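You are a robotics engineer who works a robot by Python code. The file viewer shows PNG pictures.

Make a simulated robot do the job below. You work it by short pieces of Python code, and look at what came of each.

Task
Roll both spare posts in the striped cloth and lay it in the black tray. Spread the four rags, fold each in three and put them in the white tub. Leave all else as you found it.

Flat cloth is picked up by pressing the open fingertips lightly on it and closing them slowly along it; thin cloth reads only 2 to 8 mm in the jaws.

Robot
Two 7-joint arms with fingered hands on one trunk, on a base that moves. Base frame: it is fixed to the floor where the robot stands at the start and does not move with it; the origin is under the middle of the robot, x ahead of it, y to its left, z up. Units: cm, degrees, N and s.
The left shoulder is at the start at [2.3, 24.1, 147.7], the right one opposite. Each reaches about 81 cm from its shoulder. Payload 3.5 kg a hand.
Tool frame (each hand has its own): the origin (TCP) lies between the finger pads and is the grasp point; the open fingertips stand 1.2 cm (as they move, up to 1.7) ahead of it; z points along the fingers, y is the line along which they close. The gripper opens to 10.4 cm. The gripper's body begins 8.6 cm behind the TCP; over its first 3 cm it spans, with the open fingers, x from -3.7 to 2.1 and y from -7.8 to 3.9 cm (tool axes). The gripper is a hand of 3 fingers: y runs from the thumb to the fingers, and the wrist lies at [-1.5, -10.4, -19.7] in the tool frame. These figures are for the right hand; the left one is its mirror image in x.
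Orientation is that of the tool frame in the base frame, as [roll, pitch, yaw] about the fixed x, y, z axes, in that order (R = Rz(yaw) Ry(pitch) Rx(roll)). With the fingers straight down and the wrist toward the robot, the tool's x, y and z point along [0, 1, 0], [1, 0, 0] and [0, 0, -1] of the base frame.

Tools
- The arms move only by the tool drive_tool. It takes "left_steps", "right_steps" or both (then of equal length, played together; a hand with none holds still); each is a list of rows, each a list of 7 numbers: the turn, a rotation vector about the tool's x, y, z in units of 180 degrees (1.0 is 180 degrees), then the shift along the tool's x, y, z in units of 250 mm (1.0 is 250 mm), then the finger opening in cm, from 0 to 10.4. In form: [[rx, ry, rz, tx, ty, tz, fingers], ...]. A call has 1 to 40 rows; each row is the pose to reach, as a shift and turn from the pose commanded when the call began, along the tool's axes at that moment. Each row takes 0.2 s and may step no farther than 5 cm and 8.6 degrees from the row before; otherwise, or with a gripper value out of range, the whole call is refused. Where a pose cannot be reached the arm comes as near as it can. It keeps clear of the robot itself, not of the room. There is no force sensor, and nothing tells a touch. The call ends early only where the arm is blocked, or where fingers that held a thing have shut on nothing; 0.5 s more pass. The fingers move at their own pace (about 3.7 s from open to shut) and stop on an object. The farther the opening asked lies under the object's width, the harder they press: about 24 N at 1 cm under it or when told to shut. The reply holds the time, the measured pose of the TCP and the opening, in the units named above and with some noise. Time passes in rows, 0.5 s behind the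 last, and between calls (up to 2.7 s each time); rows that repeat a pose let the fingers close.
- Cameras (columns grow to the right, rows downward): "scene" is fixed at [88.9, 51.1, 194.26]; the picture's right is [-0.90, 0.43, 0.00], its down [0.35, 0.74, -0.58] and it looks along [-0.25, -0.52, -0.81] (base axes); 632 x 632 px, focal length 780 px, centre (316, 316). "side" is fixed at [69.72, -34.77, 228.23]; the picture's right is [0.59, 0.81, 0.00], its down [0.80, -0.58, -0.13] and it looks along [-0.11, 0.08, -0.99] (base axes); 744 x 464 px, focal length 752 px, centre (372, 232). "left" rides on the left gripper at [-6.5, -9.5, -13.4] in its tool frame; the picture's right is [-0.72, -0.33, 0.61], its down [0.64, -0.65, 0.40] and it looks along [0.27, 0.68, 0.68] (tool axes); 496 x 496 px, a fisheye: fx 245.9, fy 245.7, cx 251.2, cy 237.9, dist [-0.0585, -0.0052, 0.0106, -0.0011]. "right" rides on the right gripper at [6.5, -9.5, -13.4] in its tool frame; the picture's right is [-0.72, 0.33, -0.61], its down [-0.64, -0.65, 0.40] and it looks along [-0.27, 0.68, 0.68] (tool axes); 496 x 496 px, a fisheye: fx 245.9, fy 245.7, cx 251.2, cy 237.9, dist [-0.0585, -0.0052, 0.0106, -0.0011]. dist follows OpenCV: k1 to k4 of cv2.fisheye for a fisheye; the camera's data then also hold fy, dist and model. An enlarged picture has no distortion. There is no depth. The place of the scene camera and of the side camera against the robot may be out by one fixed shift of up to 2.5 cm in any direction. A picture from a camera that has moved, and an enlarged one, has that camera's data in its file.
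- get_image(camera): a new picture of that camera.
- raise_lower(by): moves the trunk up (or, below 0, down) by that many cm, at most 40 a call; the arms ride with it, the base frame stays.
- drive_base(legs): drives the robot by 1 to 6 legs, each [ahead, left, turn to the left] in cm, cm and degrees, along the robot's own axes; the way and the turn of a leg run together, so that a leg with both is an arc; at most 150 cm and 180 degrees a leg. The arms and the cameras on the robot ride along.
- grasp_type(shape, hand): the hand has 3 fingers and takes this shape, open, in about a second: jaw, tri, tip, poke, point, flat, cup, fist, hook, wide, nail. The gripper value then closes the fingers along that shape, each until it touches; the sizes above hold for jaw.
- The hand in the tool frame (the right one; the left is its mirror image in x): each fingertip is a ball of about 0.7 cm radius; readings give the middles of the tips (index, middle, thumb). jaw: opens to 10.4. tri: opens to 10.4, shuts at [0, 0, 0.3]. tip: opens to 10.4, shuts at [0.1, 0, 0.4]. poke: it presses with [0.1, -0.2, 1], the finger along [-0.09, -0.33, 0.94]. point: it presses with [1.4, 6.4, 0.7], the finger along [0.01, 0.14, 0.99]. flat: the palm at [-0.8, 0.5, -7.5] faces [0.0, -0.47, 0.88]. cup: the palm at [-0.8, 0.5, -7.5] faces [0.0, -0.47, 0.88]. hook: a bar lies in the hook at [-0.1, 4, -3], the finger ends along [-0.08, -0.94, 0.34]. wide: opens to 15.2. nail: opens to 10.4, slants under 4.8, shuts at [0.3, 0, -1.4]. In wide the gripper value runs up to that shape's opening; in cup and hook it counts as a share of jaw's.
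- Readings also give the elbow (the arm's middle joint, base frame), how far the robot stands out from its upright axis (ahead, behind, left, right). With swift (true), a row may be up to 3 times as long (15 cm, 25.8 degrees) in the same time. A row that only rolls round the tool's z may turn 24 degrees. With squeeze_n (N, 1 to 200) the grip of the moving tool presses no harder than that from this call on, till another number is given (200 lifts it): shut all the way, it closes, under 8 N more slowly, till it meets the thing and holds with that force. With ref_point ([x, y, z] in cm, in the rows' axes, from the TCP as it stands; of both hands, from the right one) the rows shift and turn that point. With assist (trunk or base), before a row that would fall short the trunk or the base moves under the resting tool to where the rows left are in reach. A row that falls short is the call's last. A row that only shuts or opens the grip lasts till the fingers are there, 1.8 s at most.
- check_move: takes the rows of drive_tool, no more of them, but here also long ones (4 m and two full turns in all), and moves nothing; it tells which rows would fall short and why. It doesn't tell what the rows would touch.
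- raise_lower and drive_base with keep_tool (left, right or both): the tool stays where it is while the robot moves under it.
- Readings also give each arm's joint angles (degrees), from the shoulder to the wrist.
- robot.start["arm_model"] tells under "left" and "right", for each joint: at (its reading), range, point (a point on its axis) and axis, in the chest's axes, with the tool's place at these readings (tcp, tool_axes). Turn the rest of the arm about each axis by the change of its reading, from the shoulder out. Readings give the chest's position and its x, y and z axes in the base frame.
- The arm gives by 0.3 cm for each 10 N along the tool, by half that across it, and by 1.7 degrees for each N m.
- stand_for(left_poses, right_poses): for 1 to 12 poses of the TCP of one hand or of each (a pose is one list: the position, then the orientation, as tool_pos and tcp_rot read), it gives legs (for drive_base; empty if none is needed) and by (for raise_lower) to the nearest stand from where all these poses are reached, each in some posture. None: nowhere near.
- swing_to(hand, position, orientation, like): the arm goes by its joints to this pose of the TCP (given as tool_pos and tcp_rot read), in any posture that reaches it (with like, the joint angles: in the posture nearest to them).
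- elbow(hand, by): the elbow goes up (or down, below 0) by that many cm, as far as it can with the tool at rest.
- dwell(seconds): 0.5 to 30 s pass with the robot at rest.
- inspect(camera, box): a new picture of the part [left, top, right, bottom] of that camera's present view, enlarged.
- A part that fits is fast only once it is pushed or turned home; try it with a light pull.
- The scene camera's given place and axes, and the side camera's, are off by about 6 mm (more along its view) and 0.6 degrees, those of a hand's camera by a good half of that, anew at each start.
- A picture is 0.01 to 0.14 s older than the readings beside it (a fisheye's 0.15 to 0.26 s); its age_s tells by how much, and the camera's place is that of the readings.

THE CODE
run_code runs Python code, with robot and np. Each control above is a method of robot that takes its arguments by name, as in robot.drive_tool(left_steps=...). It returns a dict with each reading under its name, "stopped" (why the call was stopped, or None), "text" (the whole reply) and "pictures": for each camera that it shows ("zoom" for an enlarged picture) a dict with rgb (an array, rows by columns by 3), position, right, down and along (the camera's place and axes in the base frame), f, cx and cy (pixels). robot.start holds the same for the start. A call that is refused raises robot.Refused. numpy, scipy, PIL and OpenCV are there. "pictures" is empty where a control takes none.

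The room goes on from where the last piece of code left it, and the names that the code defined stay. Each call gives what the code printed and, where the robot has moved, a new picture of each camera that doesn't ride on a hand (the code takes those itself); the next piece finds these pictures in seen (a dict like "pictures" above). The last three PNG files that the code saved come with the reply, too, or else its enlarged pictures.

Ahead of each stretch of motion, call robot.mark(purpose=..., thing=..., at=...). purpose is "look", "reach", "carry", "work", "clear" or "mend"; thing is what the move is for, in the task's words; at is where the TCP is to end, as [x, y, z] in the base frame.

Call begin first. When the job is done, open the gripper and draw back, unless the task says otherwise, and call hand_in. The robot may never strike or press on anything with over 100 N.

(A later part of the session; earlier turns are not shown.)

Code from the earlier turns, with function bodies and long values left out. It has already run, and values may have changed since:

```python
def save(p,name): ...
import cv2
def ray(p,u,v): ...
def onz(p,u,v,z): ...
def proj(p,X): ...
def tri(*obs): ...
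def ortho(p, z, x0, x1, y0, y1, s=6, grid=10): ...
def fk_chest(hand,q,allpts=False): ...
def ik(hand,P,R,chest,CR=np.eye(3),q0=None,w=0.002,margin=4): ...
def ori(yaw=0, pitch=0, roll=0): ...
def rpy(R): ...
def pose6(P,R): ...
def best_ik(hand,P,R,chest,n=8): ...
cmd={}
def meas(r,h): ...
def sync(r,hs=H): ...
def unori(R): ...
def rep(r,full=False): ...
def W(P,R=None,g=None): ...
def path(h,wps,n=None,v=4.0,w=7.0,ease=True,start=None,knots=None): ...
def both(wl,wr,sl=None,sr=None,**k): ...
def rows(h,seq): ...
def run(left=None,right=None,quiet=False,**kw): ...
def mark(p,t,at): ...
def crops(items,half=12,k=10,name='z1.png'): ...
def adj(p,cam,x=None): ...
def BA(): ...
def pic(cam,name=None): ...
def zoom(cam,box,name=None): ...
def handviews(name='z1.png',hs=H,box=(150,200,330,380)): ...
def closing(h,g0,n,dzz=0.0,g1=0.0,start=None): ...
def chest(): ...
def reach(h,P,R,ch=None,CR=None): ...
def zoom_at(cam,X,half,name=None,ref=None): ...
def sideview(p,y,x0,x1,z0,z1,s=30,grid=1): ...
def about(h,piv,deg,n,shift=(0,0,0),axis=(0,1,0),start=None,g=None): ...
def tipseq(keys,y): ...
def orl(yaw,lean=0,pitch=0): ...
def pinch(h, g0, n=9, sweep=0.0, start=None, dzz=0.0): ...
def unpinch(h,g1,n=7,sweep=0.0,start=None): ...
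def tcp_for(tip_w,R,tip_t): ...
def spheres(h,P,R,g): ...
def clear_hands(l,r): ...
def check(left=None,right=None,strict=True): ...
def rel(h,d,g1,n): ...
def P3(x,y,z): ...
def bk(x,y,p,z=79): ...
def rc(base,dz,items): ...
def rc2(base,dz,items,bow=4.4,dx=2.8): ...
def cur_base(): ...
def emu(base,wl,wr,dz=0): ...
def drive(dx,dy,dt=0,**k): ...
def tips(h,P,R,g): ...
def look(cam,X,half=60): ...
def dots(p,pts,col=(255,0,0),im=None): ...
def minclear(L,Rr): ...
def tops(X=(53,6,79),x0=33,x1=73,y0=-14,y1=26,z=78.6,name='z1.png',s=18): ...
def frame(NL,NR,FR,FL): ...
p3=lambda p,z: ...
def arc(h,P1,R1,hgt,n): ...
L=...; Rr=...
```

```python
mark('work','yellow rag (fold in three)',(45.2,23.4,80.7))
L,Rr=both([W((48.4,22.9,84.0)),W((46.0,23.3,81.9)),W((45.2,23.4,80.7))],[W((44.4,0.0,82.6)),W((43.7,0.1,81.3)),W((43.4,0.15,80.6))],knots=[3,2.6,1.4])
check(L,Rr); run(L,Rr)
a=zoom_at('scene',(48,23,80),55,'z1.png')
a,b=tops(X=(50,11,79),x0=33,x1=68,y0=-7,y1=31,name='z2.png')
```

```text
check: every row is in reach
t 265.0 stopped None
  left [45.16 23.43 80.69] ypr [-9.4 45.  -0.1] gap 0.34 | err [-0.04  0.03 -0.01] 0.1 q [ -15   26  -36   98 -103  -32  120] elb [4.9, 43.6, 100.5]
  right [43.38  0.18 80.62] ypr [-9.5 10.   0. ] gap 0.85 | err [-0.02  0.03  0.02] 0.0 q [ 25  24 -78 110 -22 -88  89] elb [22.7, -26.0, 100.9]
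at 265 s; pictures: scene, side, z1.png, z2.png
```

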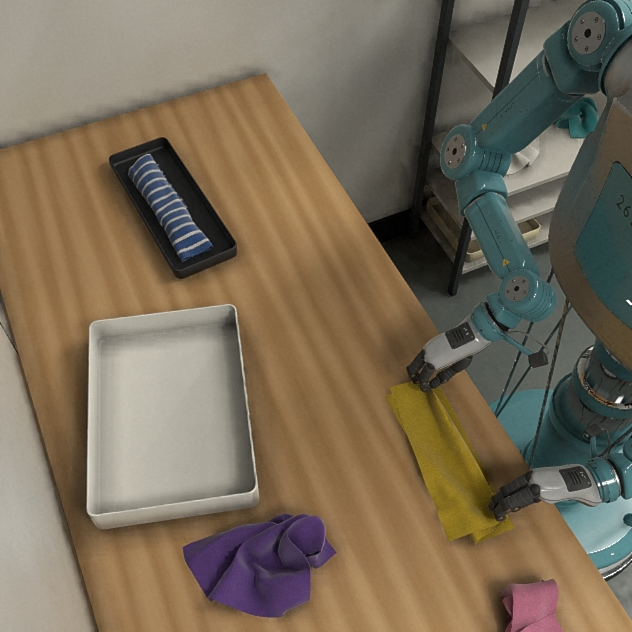

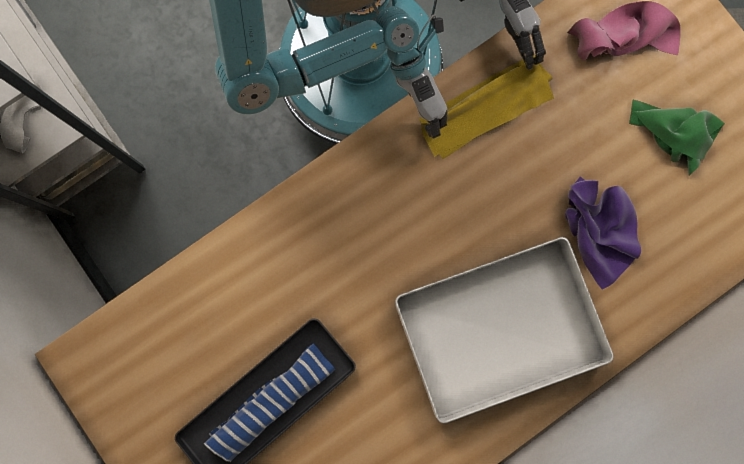

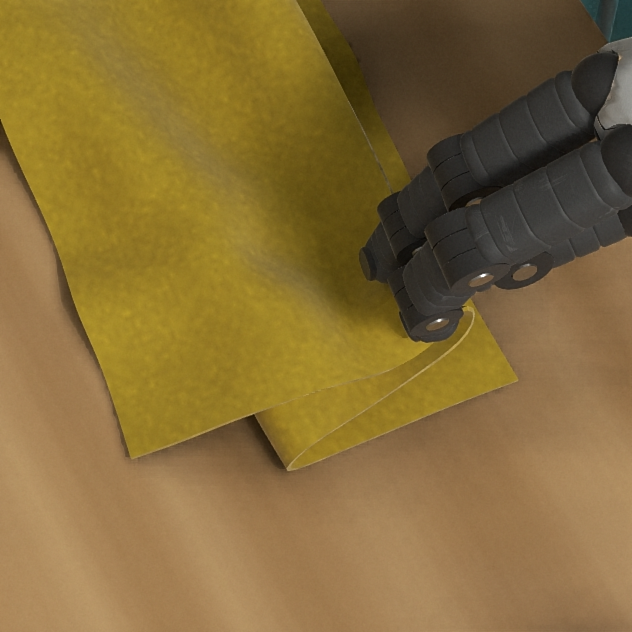

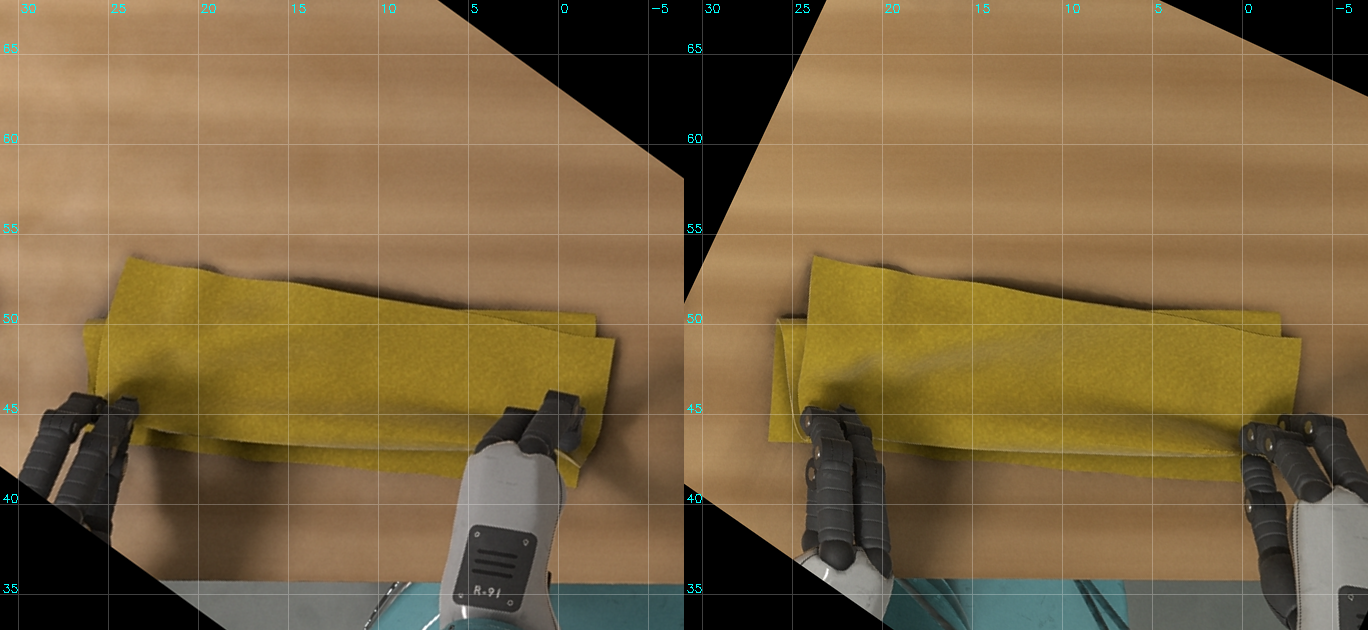

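```python
mark('clear','yellow rag',(47.2,21.5,84))
def letgo(h,g1,n,k=1.0,up=0.0):
    P,R,_=cmd[h]; return [(P+R[:,1]*k*0.5*g+[0,0,up*g/g1],R,float(g)) for g in np.linspace(0,g1,n+1)[1:]]
L=letgo('left',2.2,4,0.8); Rr=letgo('right',2.4,4,0.2,0.2)
L2,R2=both([W(L[-1][0]+[-0.6,0,2.6],ori(-9,36),3.0),W((47.0,21.5,84.5),ori(-6),4.8)],[W(Rr[-1][0]+[0,0,2.8],ori(-9,8),3.0),W((46,2,84.5),ori(-6),4.8)],sl=L[-1],sr=Rr[-1],knots=[2,5])
L+=L2; Rr+=R2; print(len(L),minclear(L,Rr)); check(L,Rr); run(L,Rr)
a=zoom_at('scene',(48,23,80),55,'z1.png')
a,b=tops(X=(50,11,79),x0=33,x1=68,y0=-7,y1=31,name='z2.png')
zl=look('left',(47,20,79),80); zr=look('right',(46,3,79),80); save(np.hstack([zl['rgb'],zr['rgb']]),'z3.png')
```

```text
12 (np.float64(1.6), array([36., 16., 99.]), array([37., 10., 99.]))
check: every row is in reach
t 268.0 stopped None
  left [46.93 21.58 84.49] ypr [-6.  -0.1 -0.2] gap 4.69 | err [-0.07  0.08 -0.01] 0.2 q [ 10  25 -39 118   0 -76  40] elb [16.8, 43.3, 99.9]
  right [45.97  2.09 84.53] ypr [-6.2 -0.2  0.2] gap 4.68 | err [-0.03  0.09  0.03] 0.3 q [ 32  22 -71 112  -2 -91  77] elb [26.5, -24.8, 102.4]
at 268 s; pictures: scene, side, z1.png, z2.png, z3.png
```

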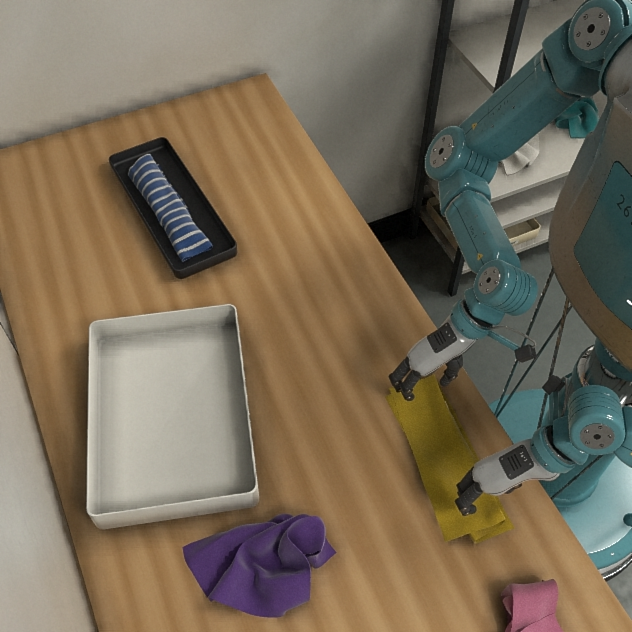

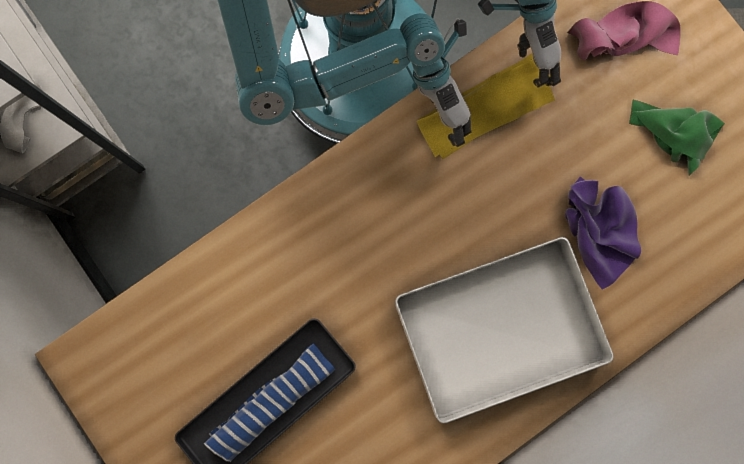

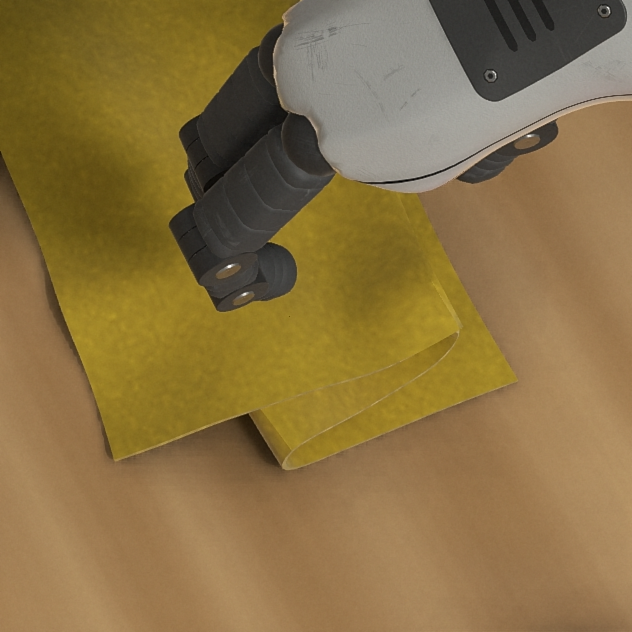

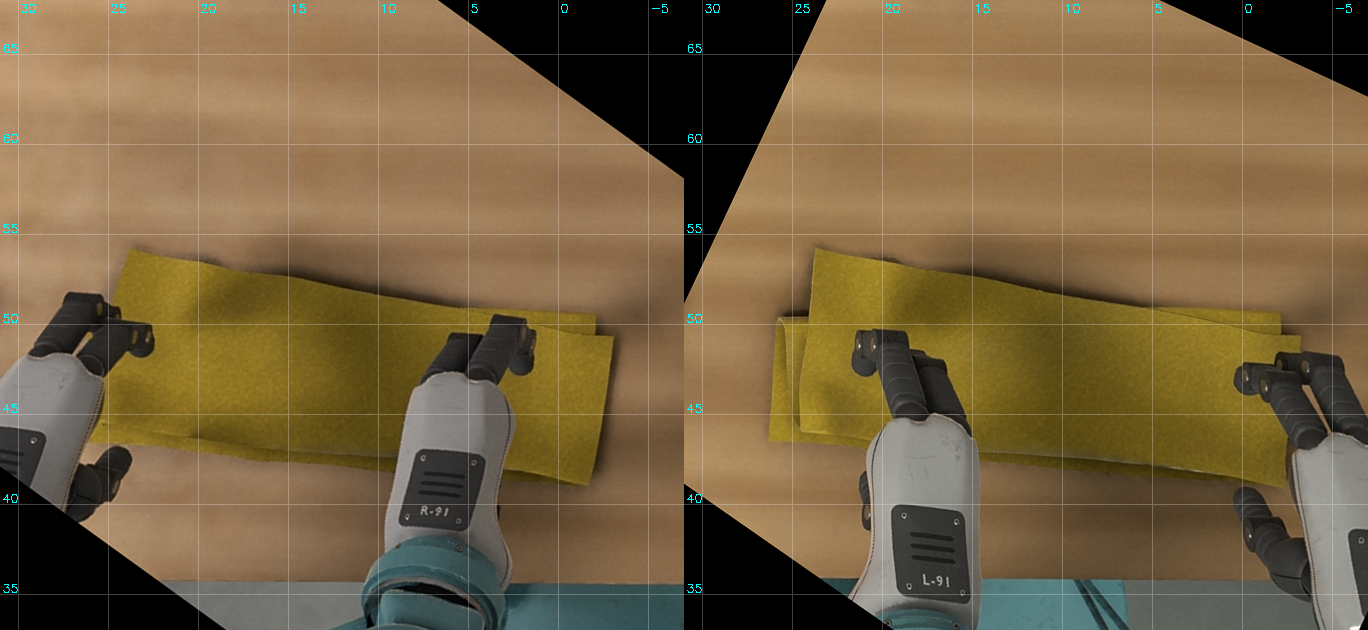

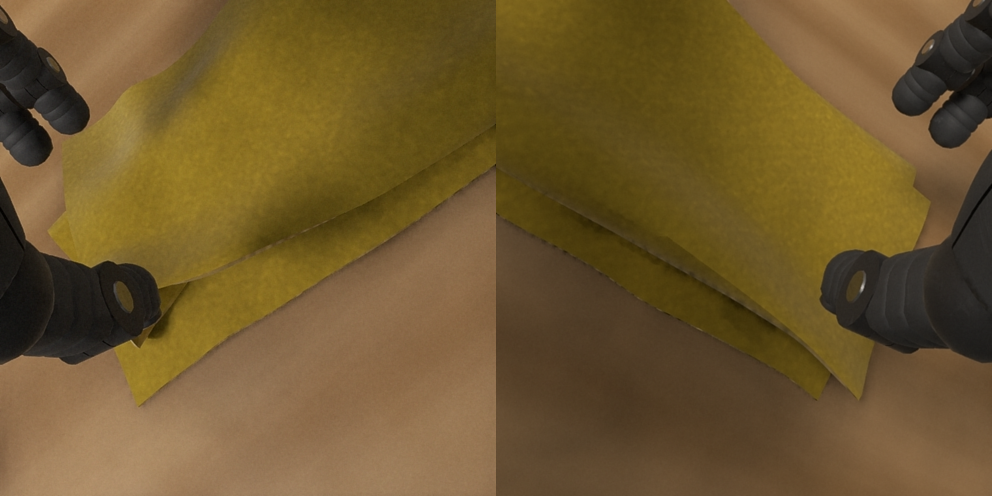

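```python
gl=(np.array([52.45,20.3,79.0]),ori(-98),3.6)
p=look('left',gl[0],70); t=tips('left',*gl); t[:,2]=78.6; save(dots(p,t),'z2.png'); print(t.round(1))
L=path('left',[W((52.45,20.3,82.5),ori(-98),3.6)])
print(len(L),minclear(L,[cmd['right']]*len(L))); check(L)
```

```text
[[51.5 17.9 78.6]
 [53.2 17.7 78.6]
 [52.8 22.8 78.6]]
14 (np.float64(2.4), array([36., 17., 99.]), array([37., 10., 99.]))
check: every row is in reach
at 268 s; pictures: scene, side, z2.png
```

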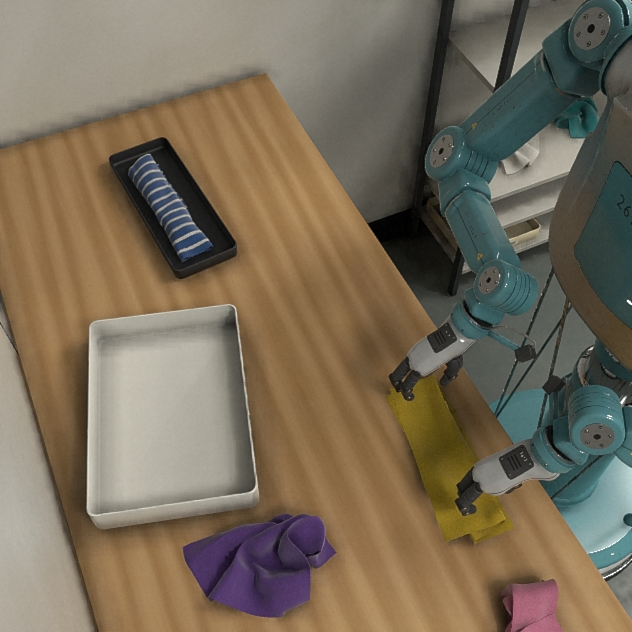

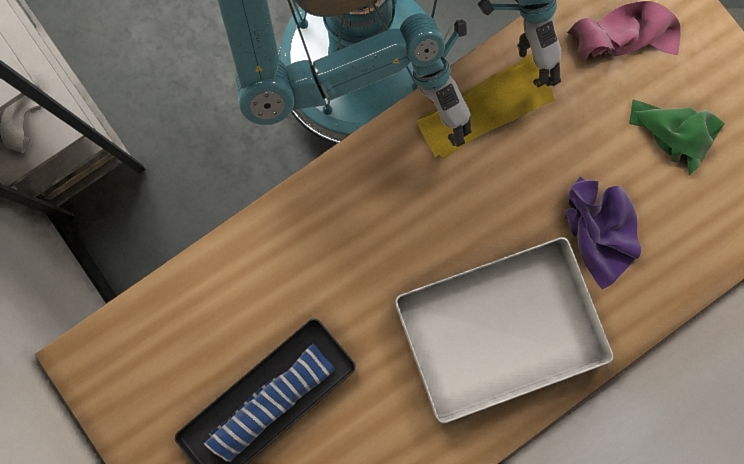

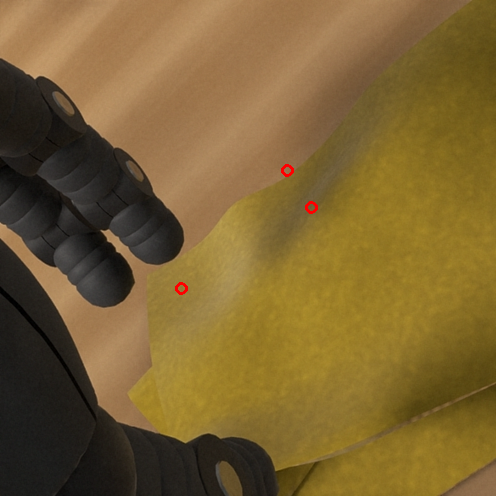

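```python
gl=(np.array([52.65,20.3,79.0]),ori(-96),3.6)
mark('mend','yellow rag (even out the fold)',gl[0])
L=path('left',[W((52.5,20.35,82),ori(-94),3.6),gl],knots=[12,2.5])+pinch('left',3.6,10,0,start=gl)
check(L); run(L,squeeze_n=20)
save(look('left',gl[0],50),'z1.png'); a=zoom_at('scene',(50,22,80),55,'z2.png')
```

```text
check: every row is in reach
t 274.1 stopped None
  left [52.59 20.36 79.18] ypr [-96.1   0.2  -0.2] gap 0.66 | err [-0.06  0.06  0.18] 0.3 q [ 44  25 -55  65  83 -66 -77] elb [31.2, 42.6, 106.6]
  right [45.95  2.07 84.52] ypr [-6.2 -0.2  0.2] gap 4.68 | err [-0.05  0.07  0.02] 0.3 q [ 32  22 -71 111  -2 -91  77] elb [26.5, -24.8, 102.4]
at 274 s; pictures: scene, side, z1.png, z2.png
```

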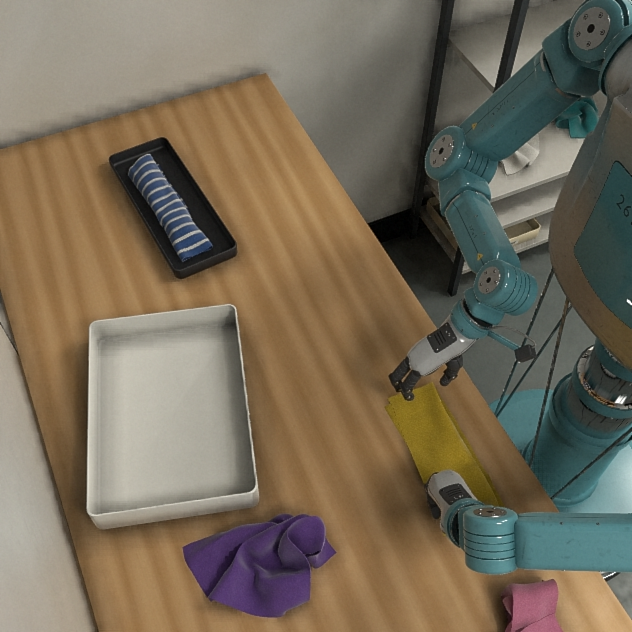

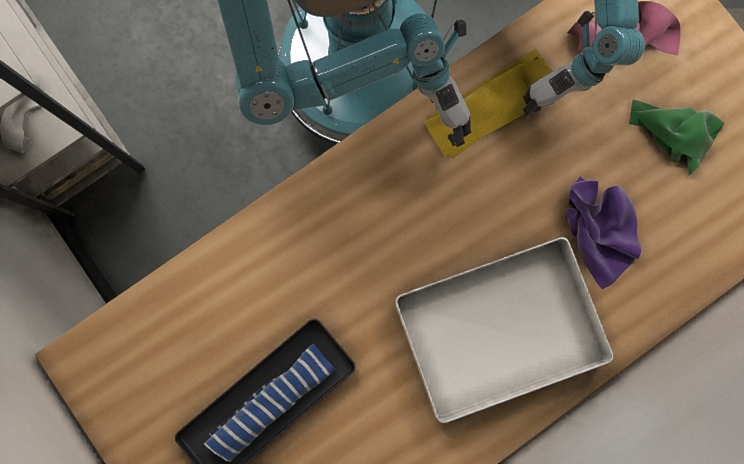

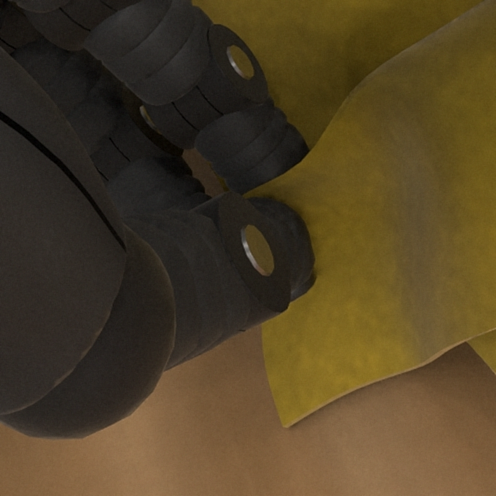

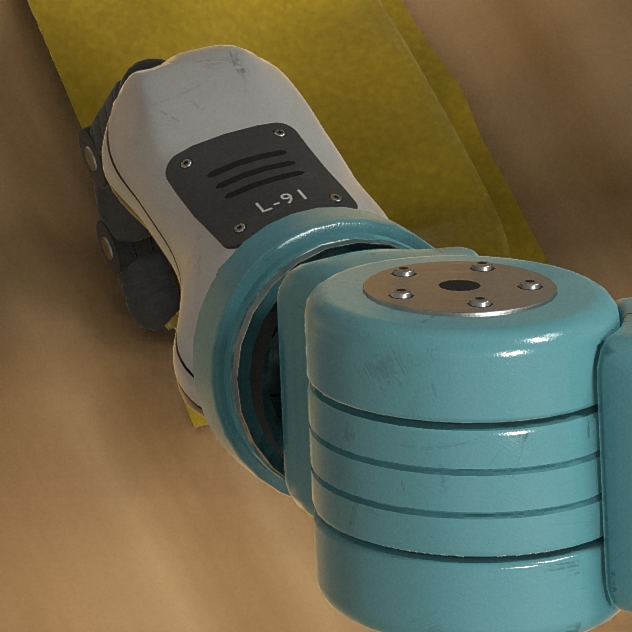

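```python
a,b=tops(X=(50,11,79),x0=33,x1=68,y0=-7,y1=31,name='z2.png')
pl=look('left',(48,20,79),110); save(np.hstack([pl['rgb'],cv2.resize(ortho(pl,78.7,38,58,10,30,s=25,grid=2),(496,496))]),'z1.png')
```

```text
at 274 s; pictures: z2.png, z1.png
```

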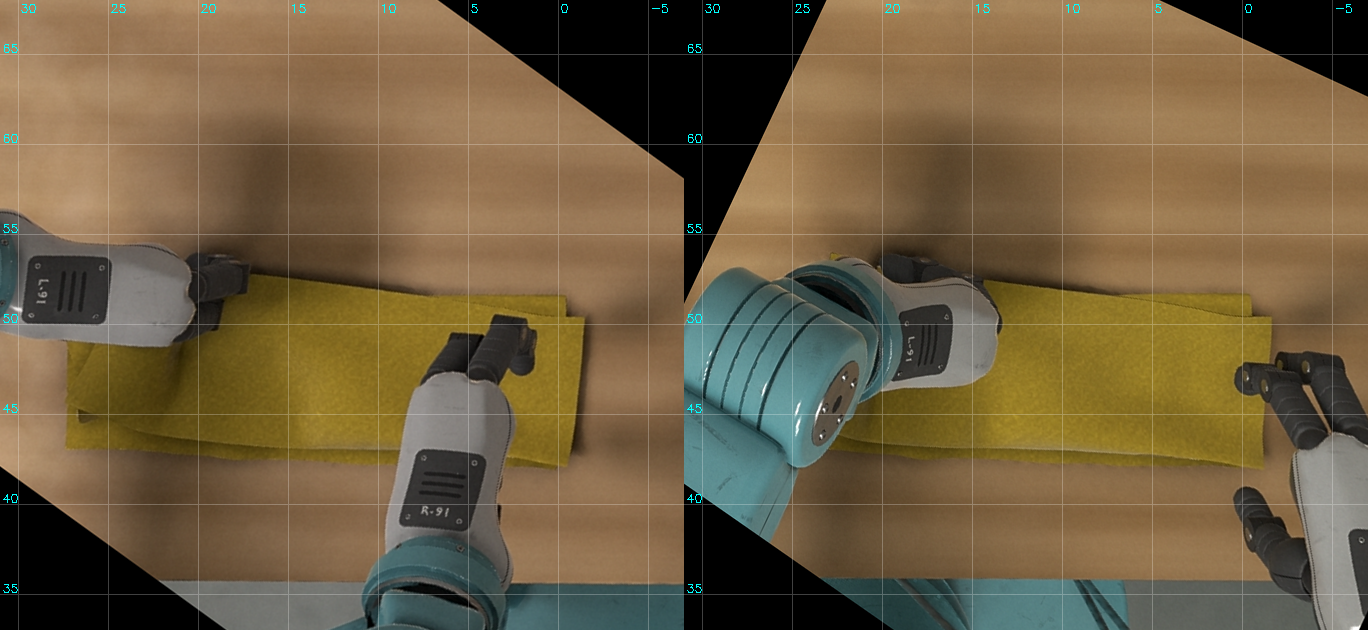

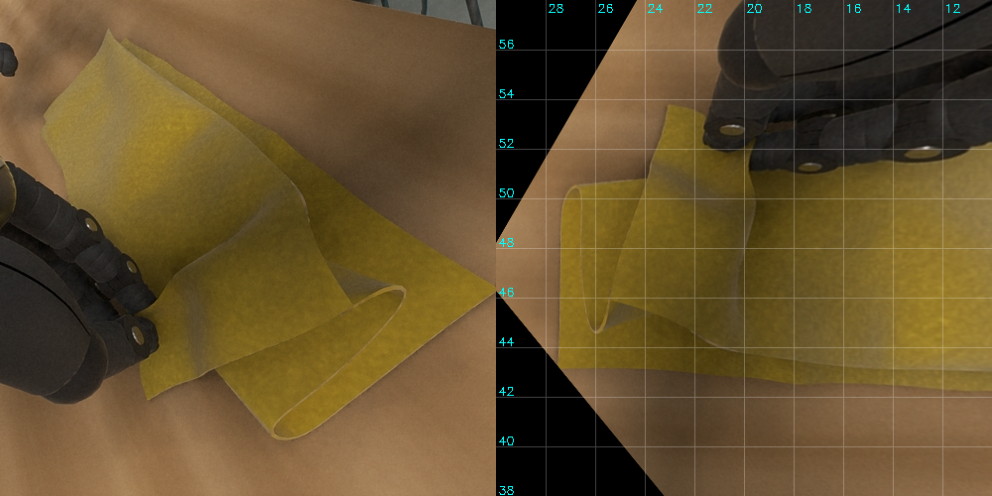

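```python
mark('mend','yellow rag (even out the fold)',(50.2,21.0,80))
L=path('left',[W((50.3,20.4,83.6),None,0),W((45.6,20.6,86.3)),W((42.9,20.8,84.8)),W((46.0,20.9,83.0)),W((49.0,21.0,81.0)),W((50.1,21.0,79.9),ori(-93))],knots=[2.5,2.6,2.2,2,2,1.3])
print(len(L),minclear(L,[cmd['right']]*len(L))); check(L); run(L)
a,b=tops(X=(50,11,79),x0=33,x1=68,y0=-7,y1=31,name='z2.png')
pl=look('left',(47,20,79),110); save(np.hstack([pl['rgb'],cv2.resize(ortho(pl,78.7,38,58,10,30,s=25,grid=2),(496,496))]),'z1.png')
```

```text
13 (np.float64(7.9), array([43., 19., 94.]), array([37., 10., 99.]))
check: every row is in reach
t 277.2 stopped None
  left [50.11 21.08 79.91] ypr [-93.1  -0.2   0. ] gap 0.43 | err [0.01 0.08 0.01] 0.2 q [ 40  31 -56  77  81 -62 -69] elb [29.1, 45.6, 106.5]
  right [45.98  2.07 84.52] ypr [-6.2 -0.2  0.2] gap 4.68 | err [-0.02  0.07  0.02] 0.3 q [ 32  22 -71 112  -2 -92  77] elb [26.5, -24.8, 102.3]
at 277 s; pictures: scene, side, z2.png, z1.png
```

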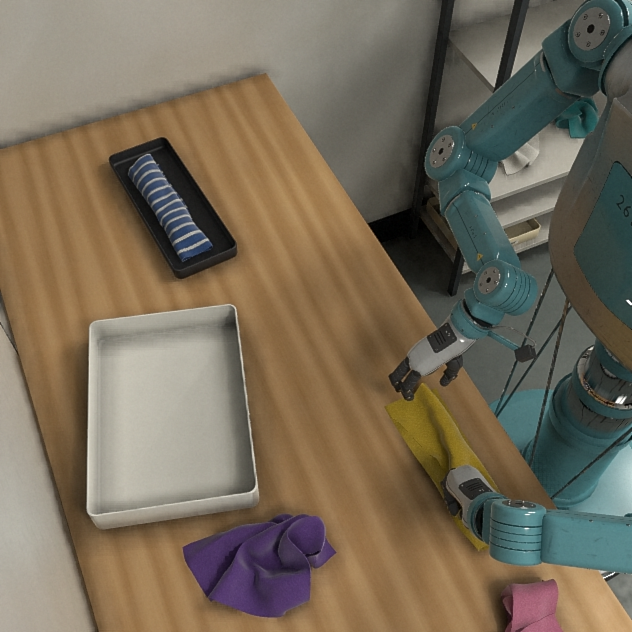

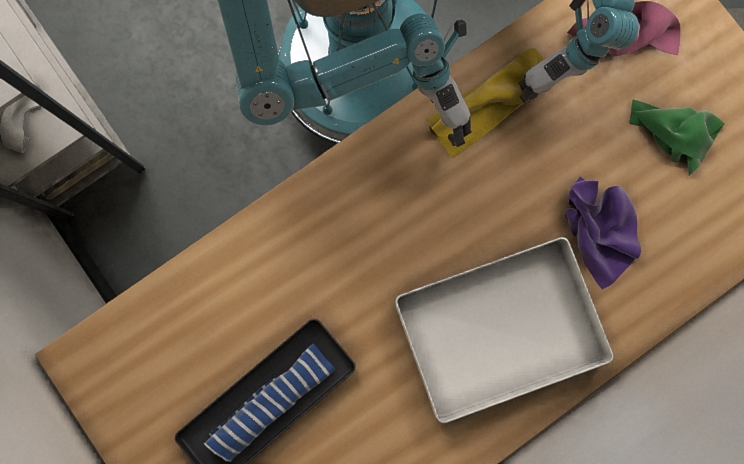

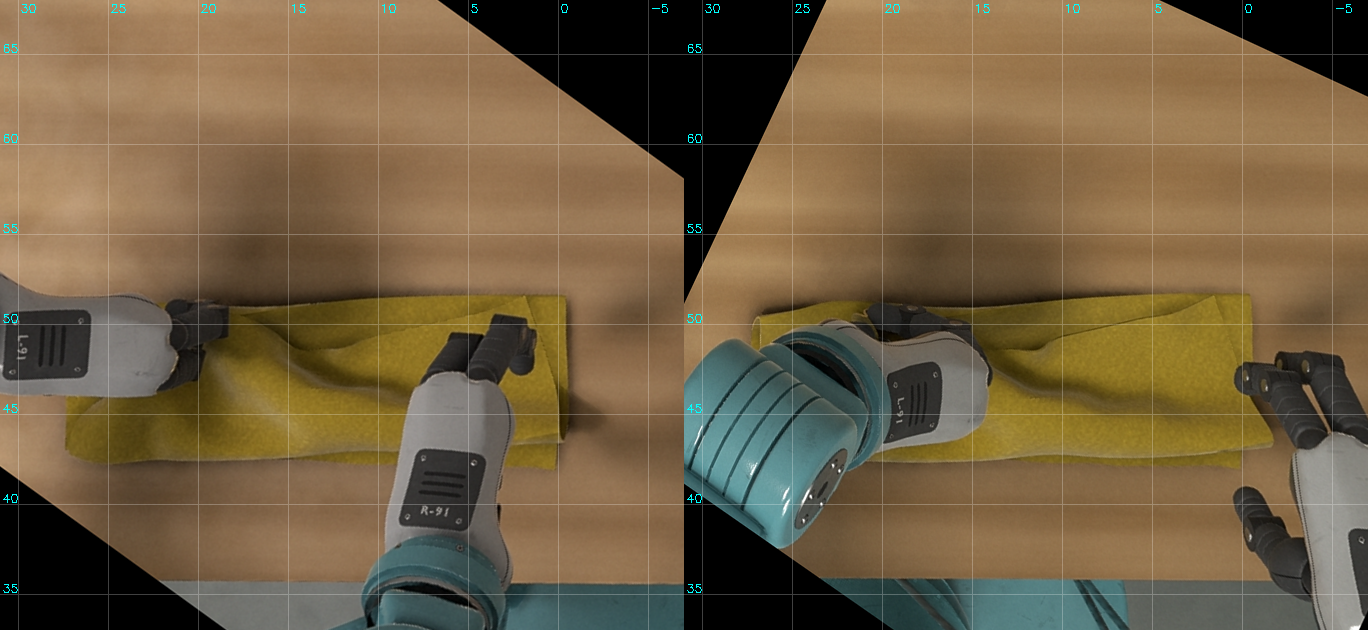

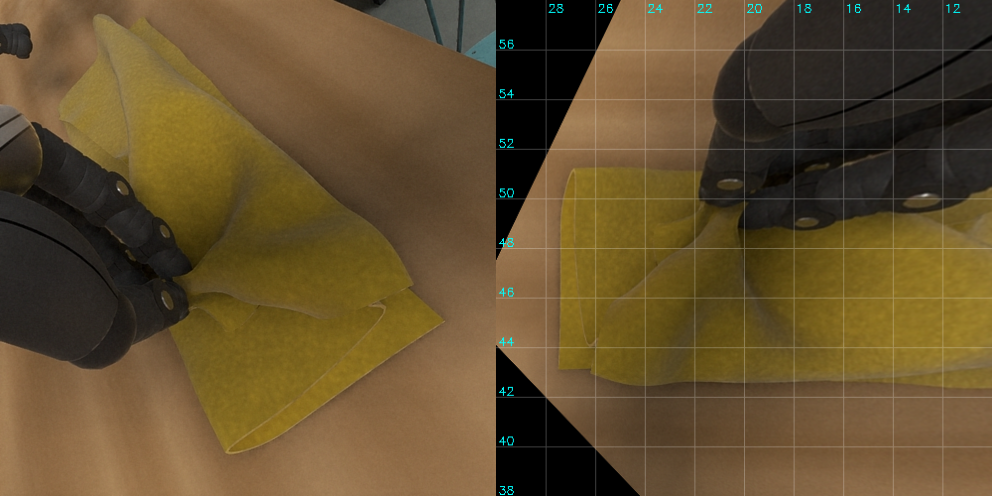

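```python
a=look('left',(48.5,22.5,79.5),40); b=look('right',(47,12,79.5),90)
save(np.hstack([a['rgb'],b['rgb']]),'z1.png')
c=zoom_at('scene',(47,10,79),75,'z2.png'); d=zoom_at('side',(47,14,79),55,'z3.png')
```

```text
at 277 s; pictures: z1.png, z2.png, z3.png
```

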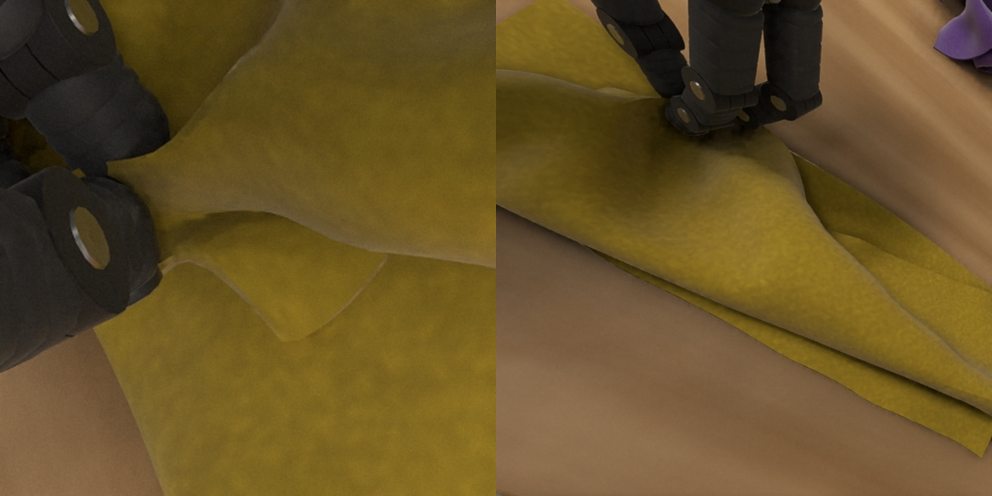

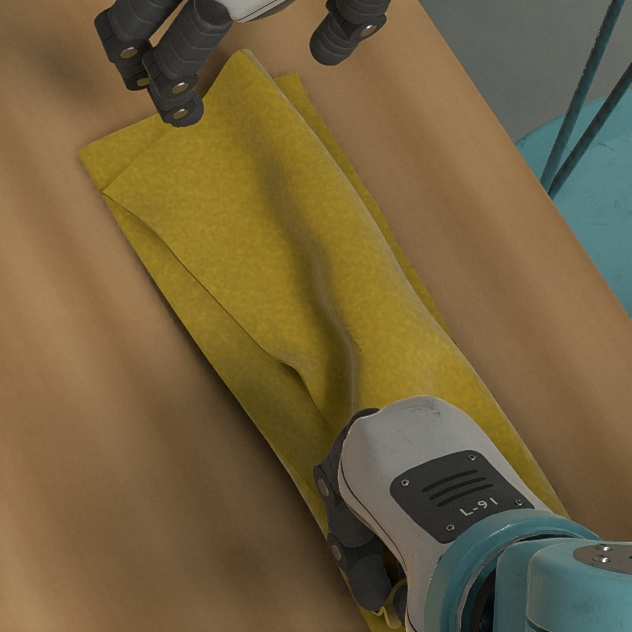

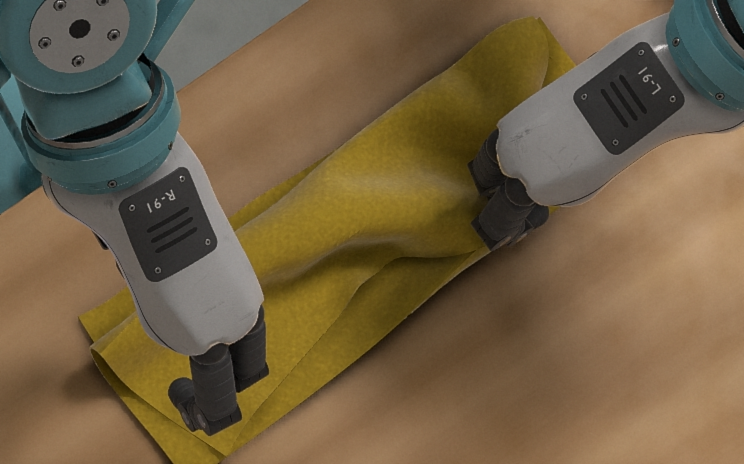

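```python
L=path('left',[W((51.0,22.4,80.5),ori(-88)),W((51.3,23.4,80.0),ori(-84))],knots=[2.5,2])
run(L)
a,b=tops(X=(50,11,79),x0=33,x1=68,y0=-7,y1=31,name='z2.png')
pl=look('left',(47,21,79),110); save(np.hstack([pl['rgb'],cv2.resize(ortho(pl,78.7,38,58,10,30,s=25,grid=2),(496,496))]),'z1.png')
```

```text
t 278.8 stopped None
  left [51.28 23.46 79.99] ypr [-83.9  -0.1  -0.2] gap 0.43 | err [-0.02  0.06 -0.01] 0.2 q [ 38  34 -54  79  81 -59 -63] elb [28.0, 47.1, 106.7]
  right [45.97  2.07 84.51] ypr [-6.2 -0.2  0.2] gap 4.68 | err [-0.03  0.07  0.01] 0.3 q [ 32  22 -71 112  -2 -92  77] elb [26.5, -24.8, 102.3]
at 279 s; pictures: scene, side, z2.png, z1.png
```

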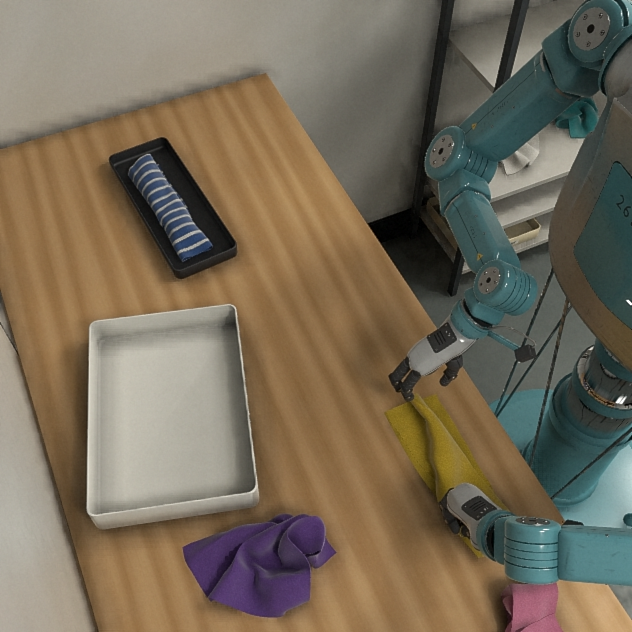

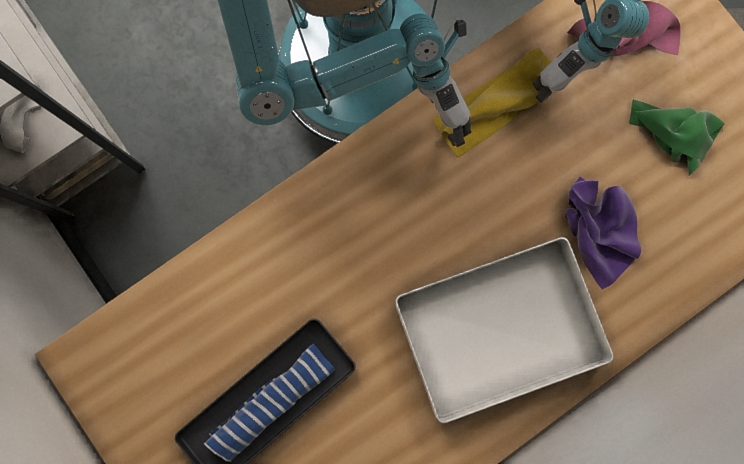

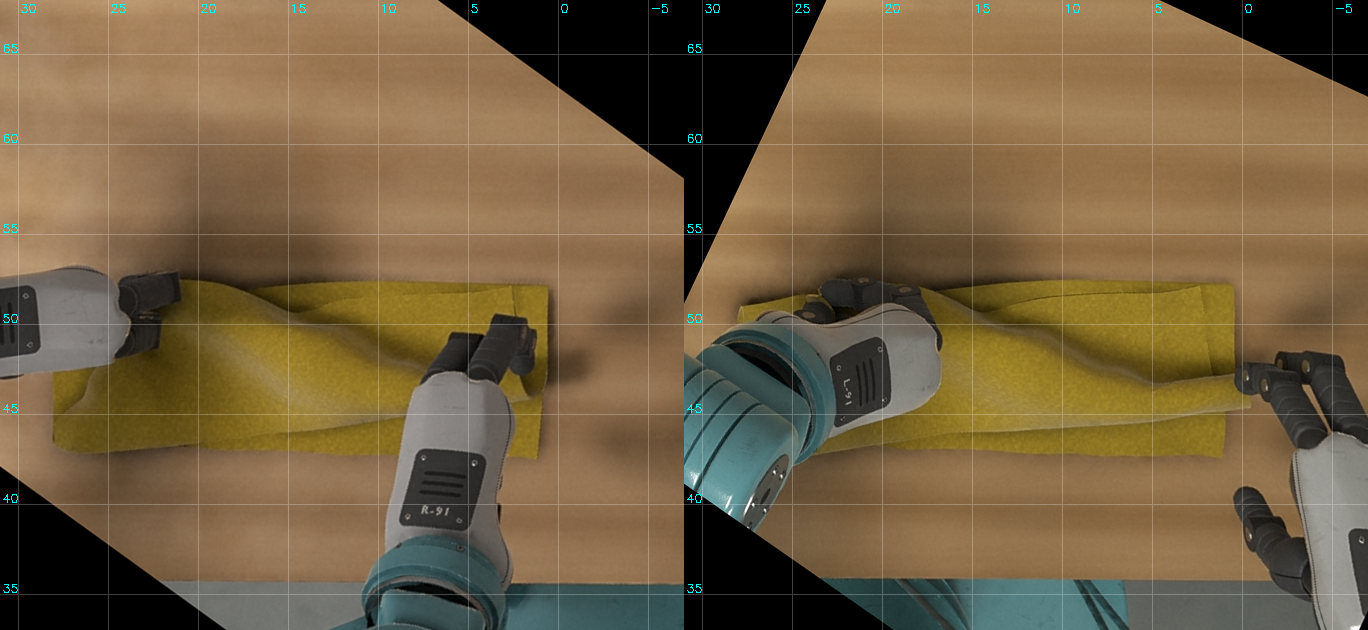

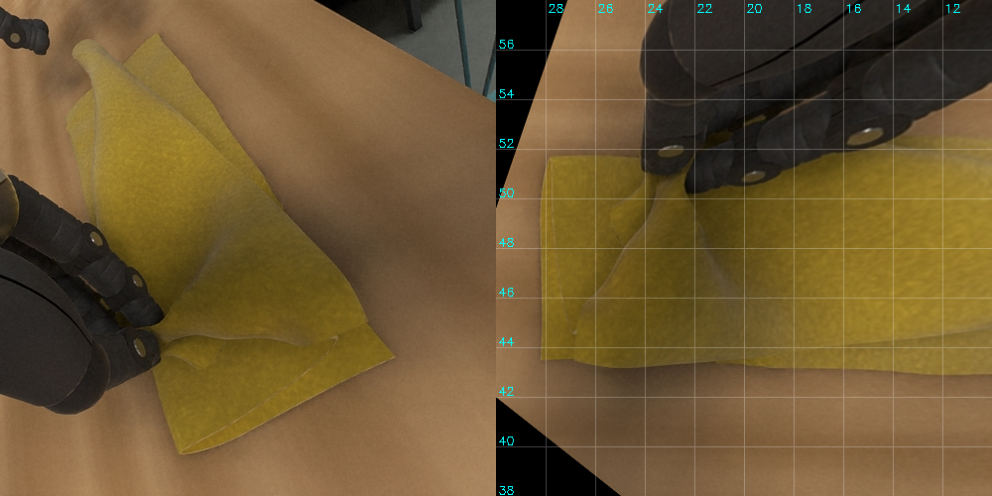

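```python
mark('mend','yellow rag (open out again)',(67,22.5,80))
pin=(np.array([43.5,2.8,79.15]),ori(0,12),0.0)
Rr=path('right',[W((43.3,2.8,82.2),ori(0,12),1.3),W(pin[0],pin[1],1.3)],knots=[4,2.5])
L=[tuple(cmd['left'])]*len(Rr)
L2=path('left',[W((54.5,23.2,84.5),orl(-85,4)),W((61,22.8,85),orl(-85,14)),W((67.0,22.4,80.6),orl(-85,22))],knots=[3,3,3.5])
L+=L2
print(len(L)); check(L,Rr); run(L,Rr)
a,b=tops(X=(55,13,79),x0=35,x1=75,y0=-7,y1=33,name='z2.png')
save(np.hstack([pic('left')['rgb'],pic('right')['rgb']]),'z1.png')
```

```text
17
check: every row is in reach
t 282.8 stopped None
  left [66.94 22.43 80.63] ypr [-85.5   1.9  22. ] gap 0.43 | err [-0.06  0.03  0.03] 0.2 q [ 50  17 -47  44  83 -48 -96] elb [34.3, 38.7, 108.2]
  right [43.64  2.9  79.56] ypr [-0.1 12.   0.1] gap 1.19 | err [0.14 0.1  0.41] 0.1 q [ 26  24 -82 106 -24 -80  86] elb [23.3, -25.6, 101.1]
at 283 s; pictures: scene, side, z2.png, z1.png
```

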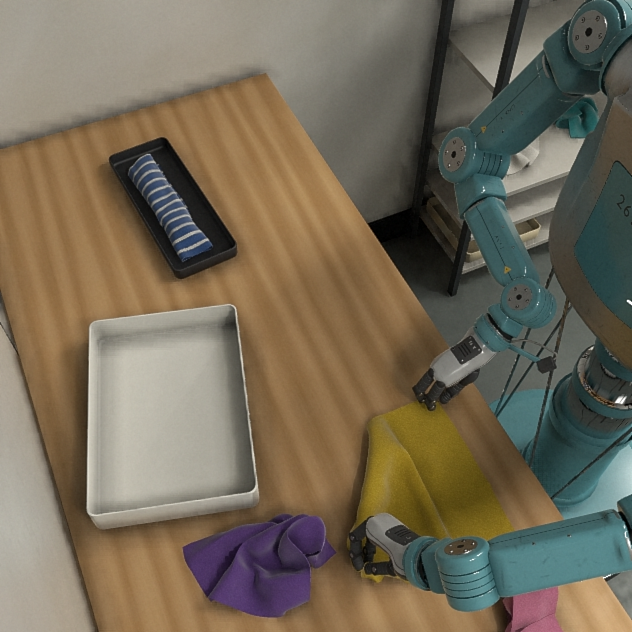

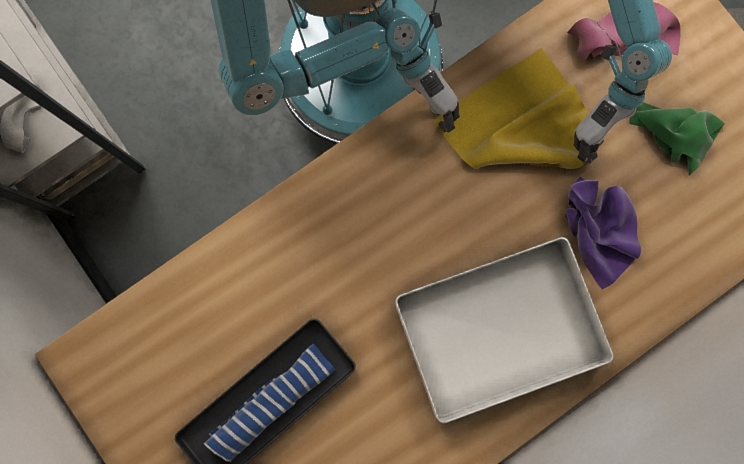

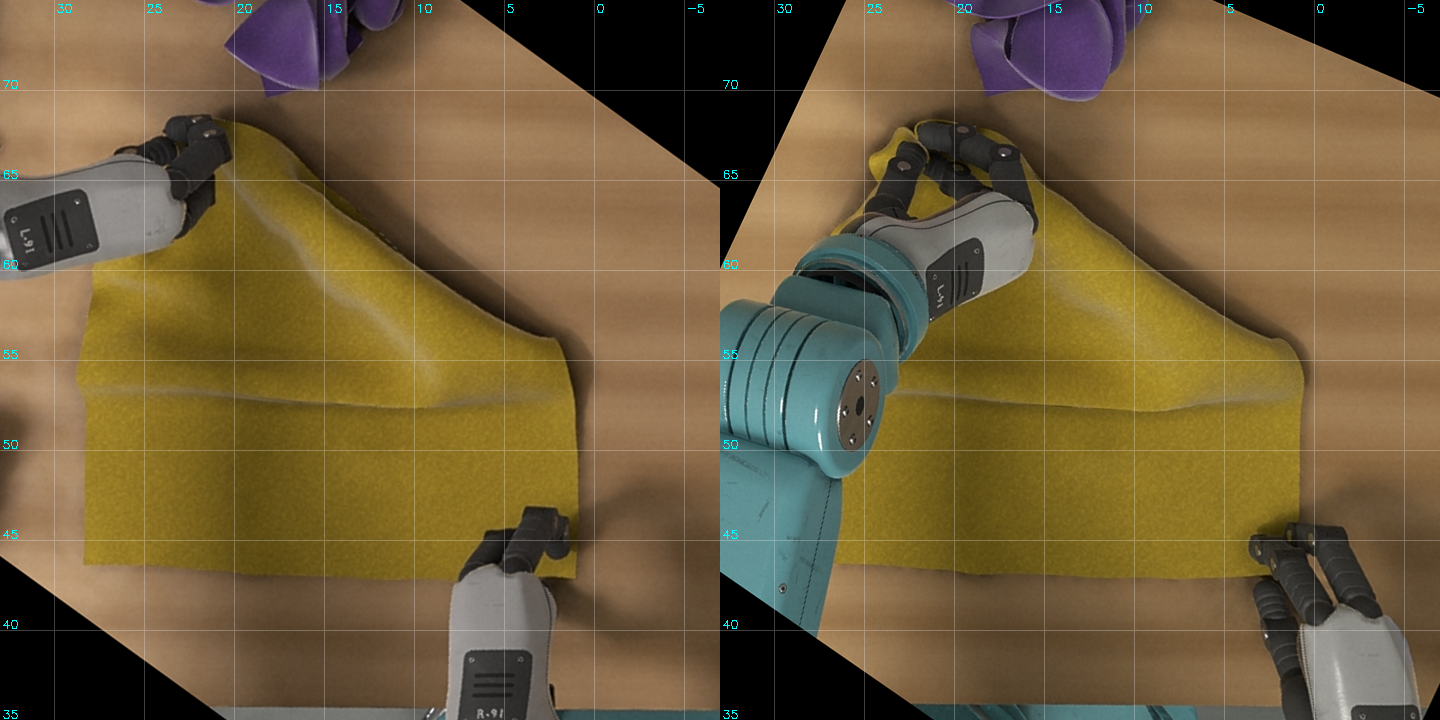

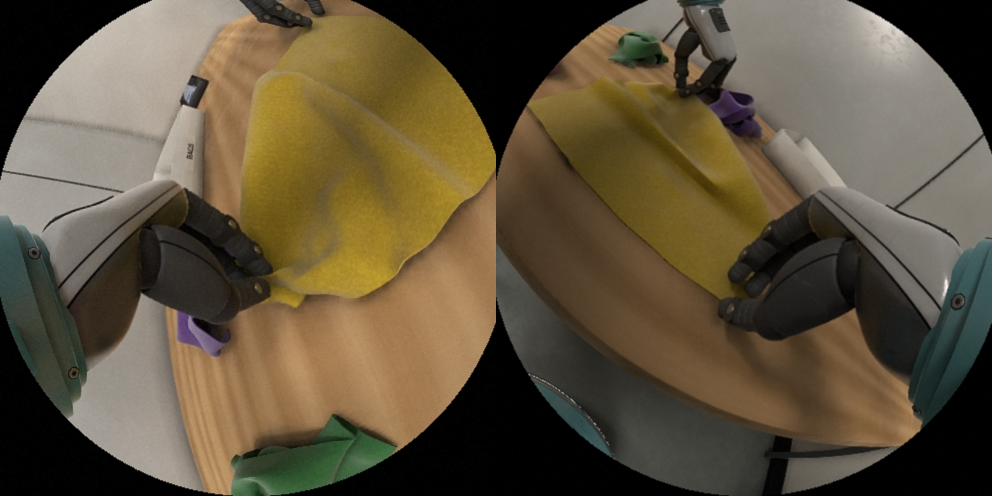

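```python
gl=(np.array([47.15,26.55,79.0]),ori(-2),3.6); gr=(np.array([46.35,2.6,79.0]),ori(-2),3.6)
mark('mend','yellow rag (take by the near corners)',gl[0])
L=letgo('left',3.0,4,-0.6,0.2); Rr=[tuple(cmd['right'])]*4
L2,R2=both([W(L[-1][0]+[-0.8,0.3,3.6],orl(-76,17),3.6),W((47.15,26.55,82.3),ori(-2),3.6)],[W((43.6,2.8,82),ori(0,9),2.2),W((46.35,2.6,82.3),ori(-2),3.6)],sl=L[-1],sr=Rr[-1],knots=[2,10])
L+=L2; Rr+=R2
print(len(L),minclear(L,Rr)); check(L,Rr); run(L,Rr)
ims=[]
for h,g in (('left',gl),('right',gr)):
    p=look(h,g[0],55); t=tips(h,*g); t[:,2]=78.45; ims.append(dots(p,t))
save(np.hstack(ims),'z1.png')
```

```text
17 (np.float64(6.0), array([37., 20., 96.]), array([36., 10., 96.]))
check: every row is in reach
t 286.9 stopped None
  left [47.12 26.6  82.34] ypr [-2.1  0.1 -0.2] gap 3.5 | err [-0.03  0.05  0.04] 0.2 q [  5  30 -33 116   2 -69  41] elb [14.7, 45.8, 100.7]
  right [46.37  2.68 82.35] ypr [-2.2 -0.   0.2] gap 3.37 | err [0.02 0.08 0.05] 0.3 q [ 33  22 -73 107  -2 -85  77] elb [26.7, -24.9, 102.5]
at 287 s; pictures: scene, side, z1.png
```

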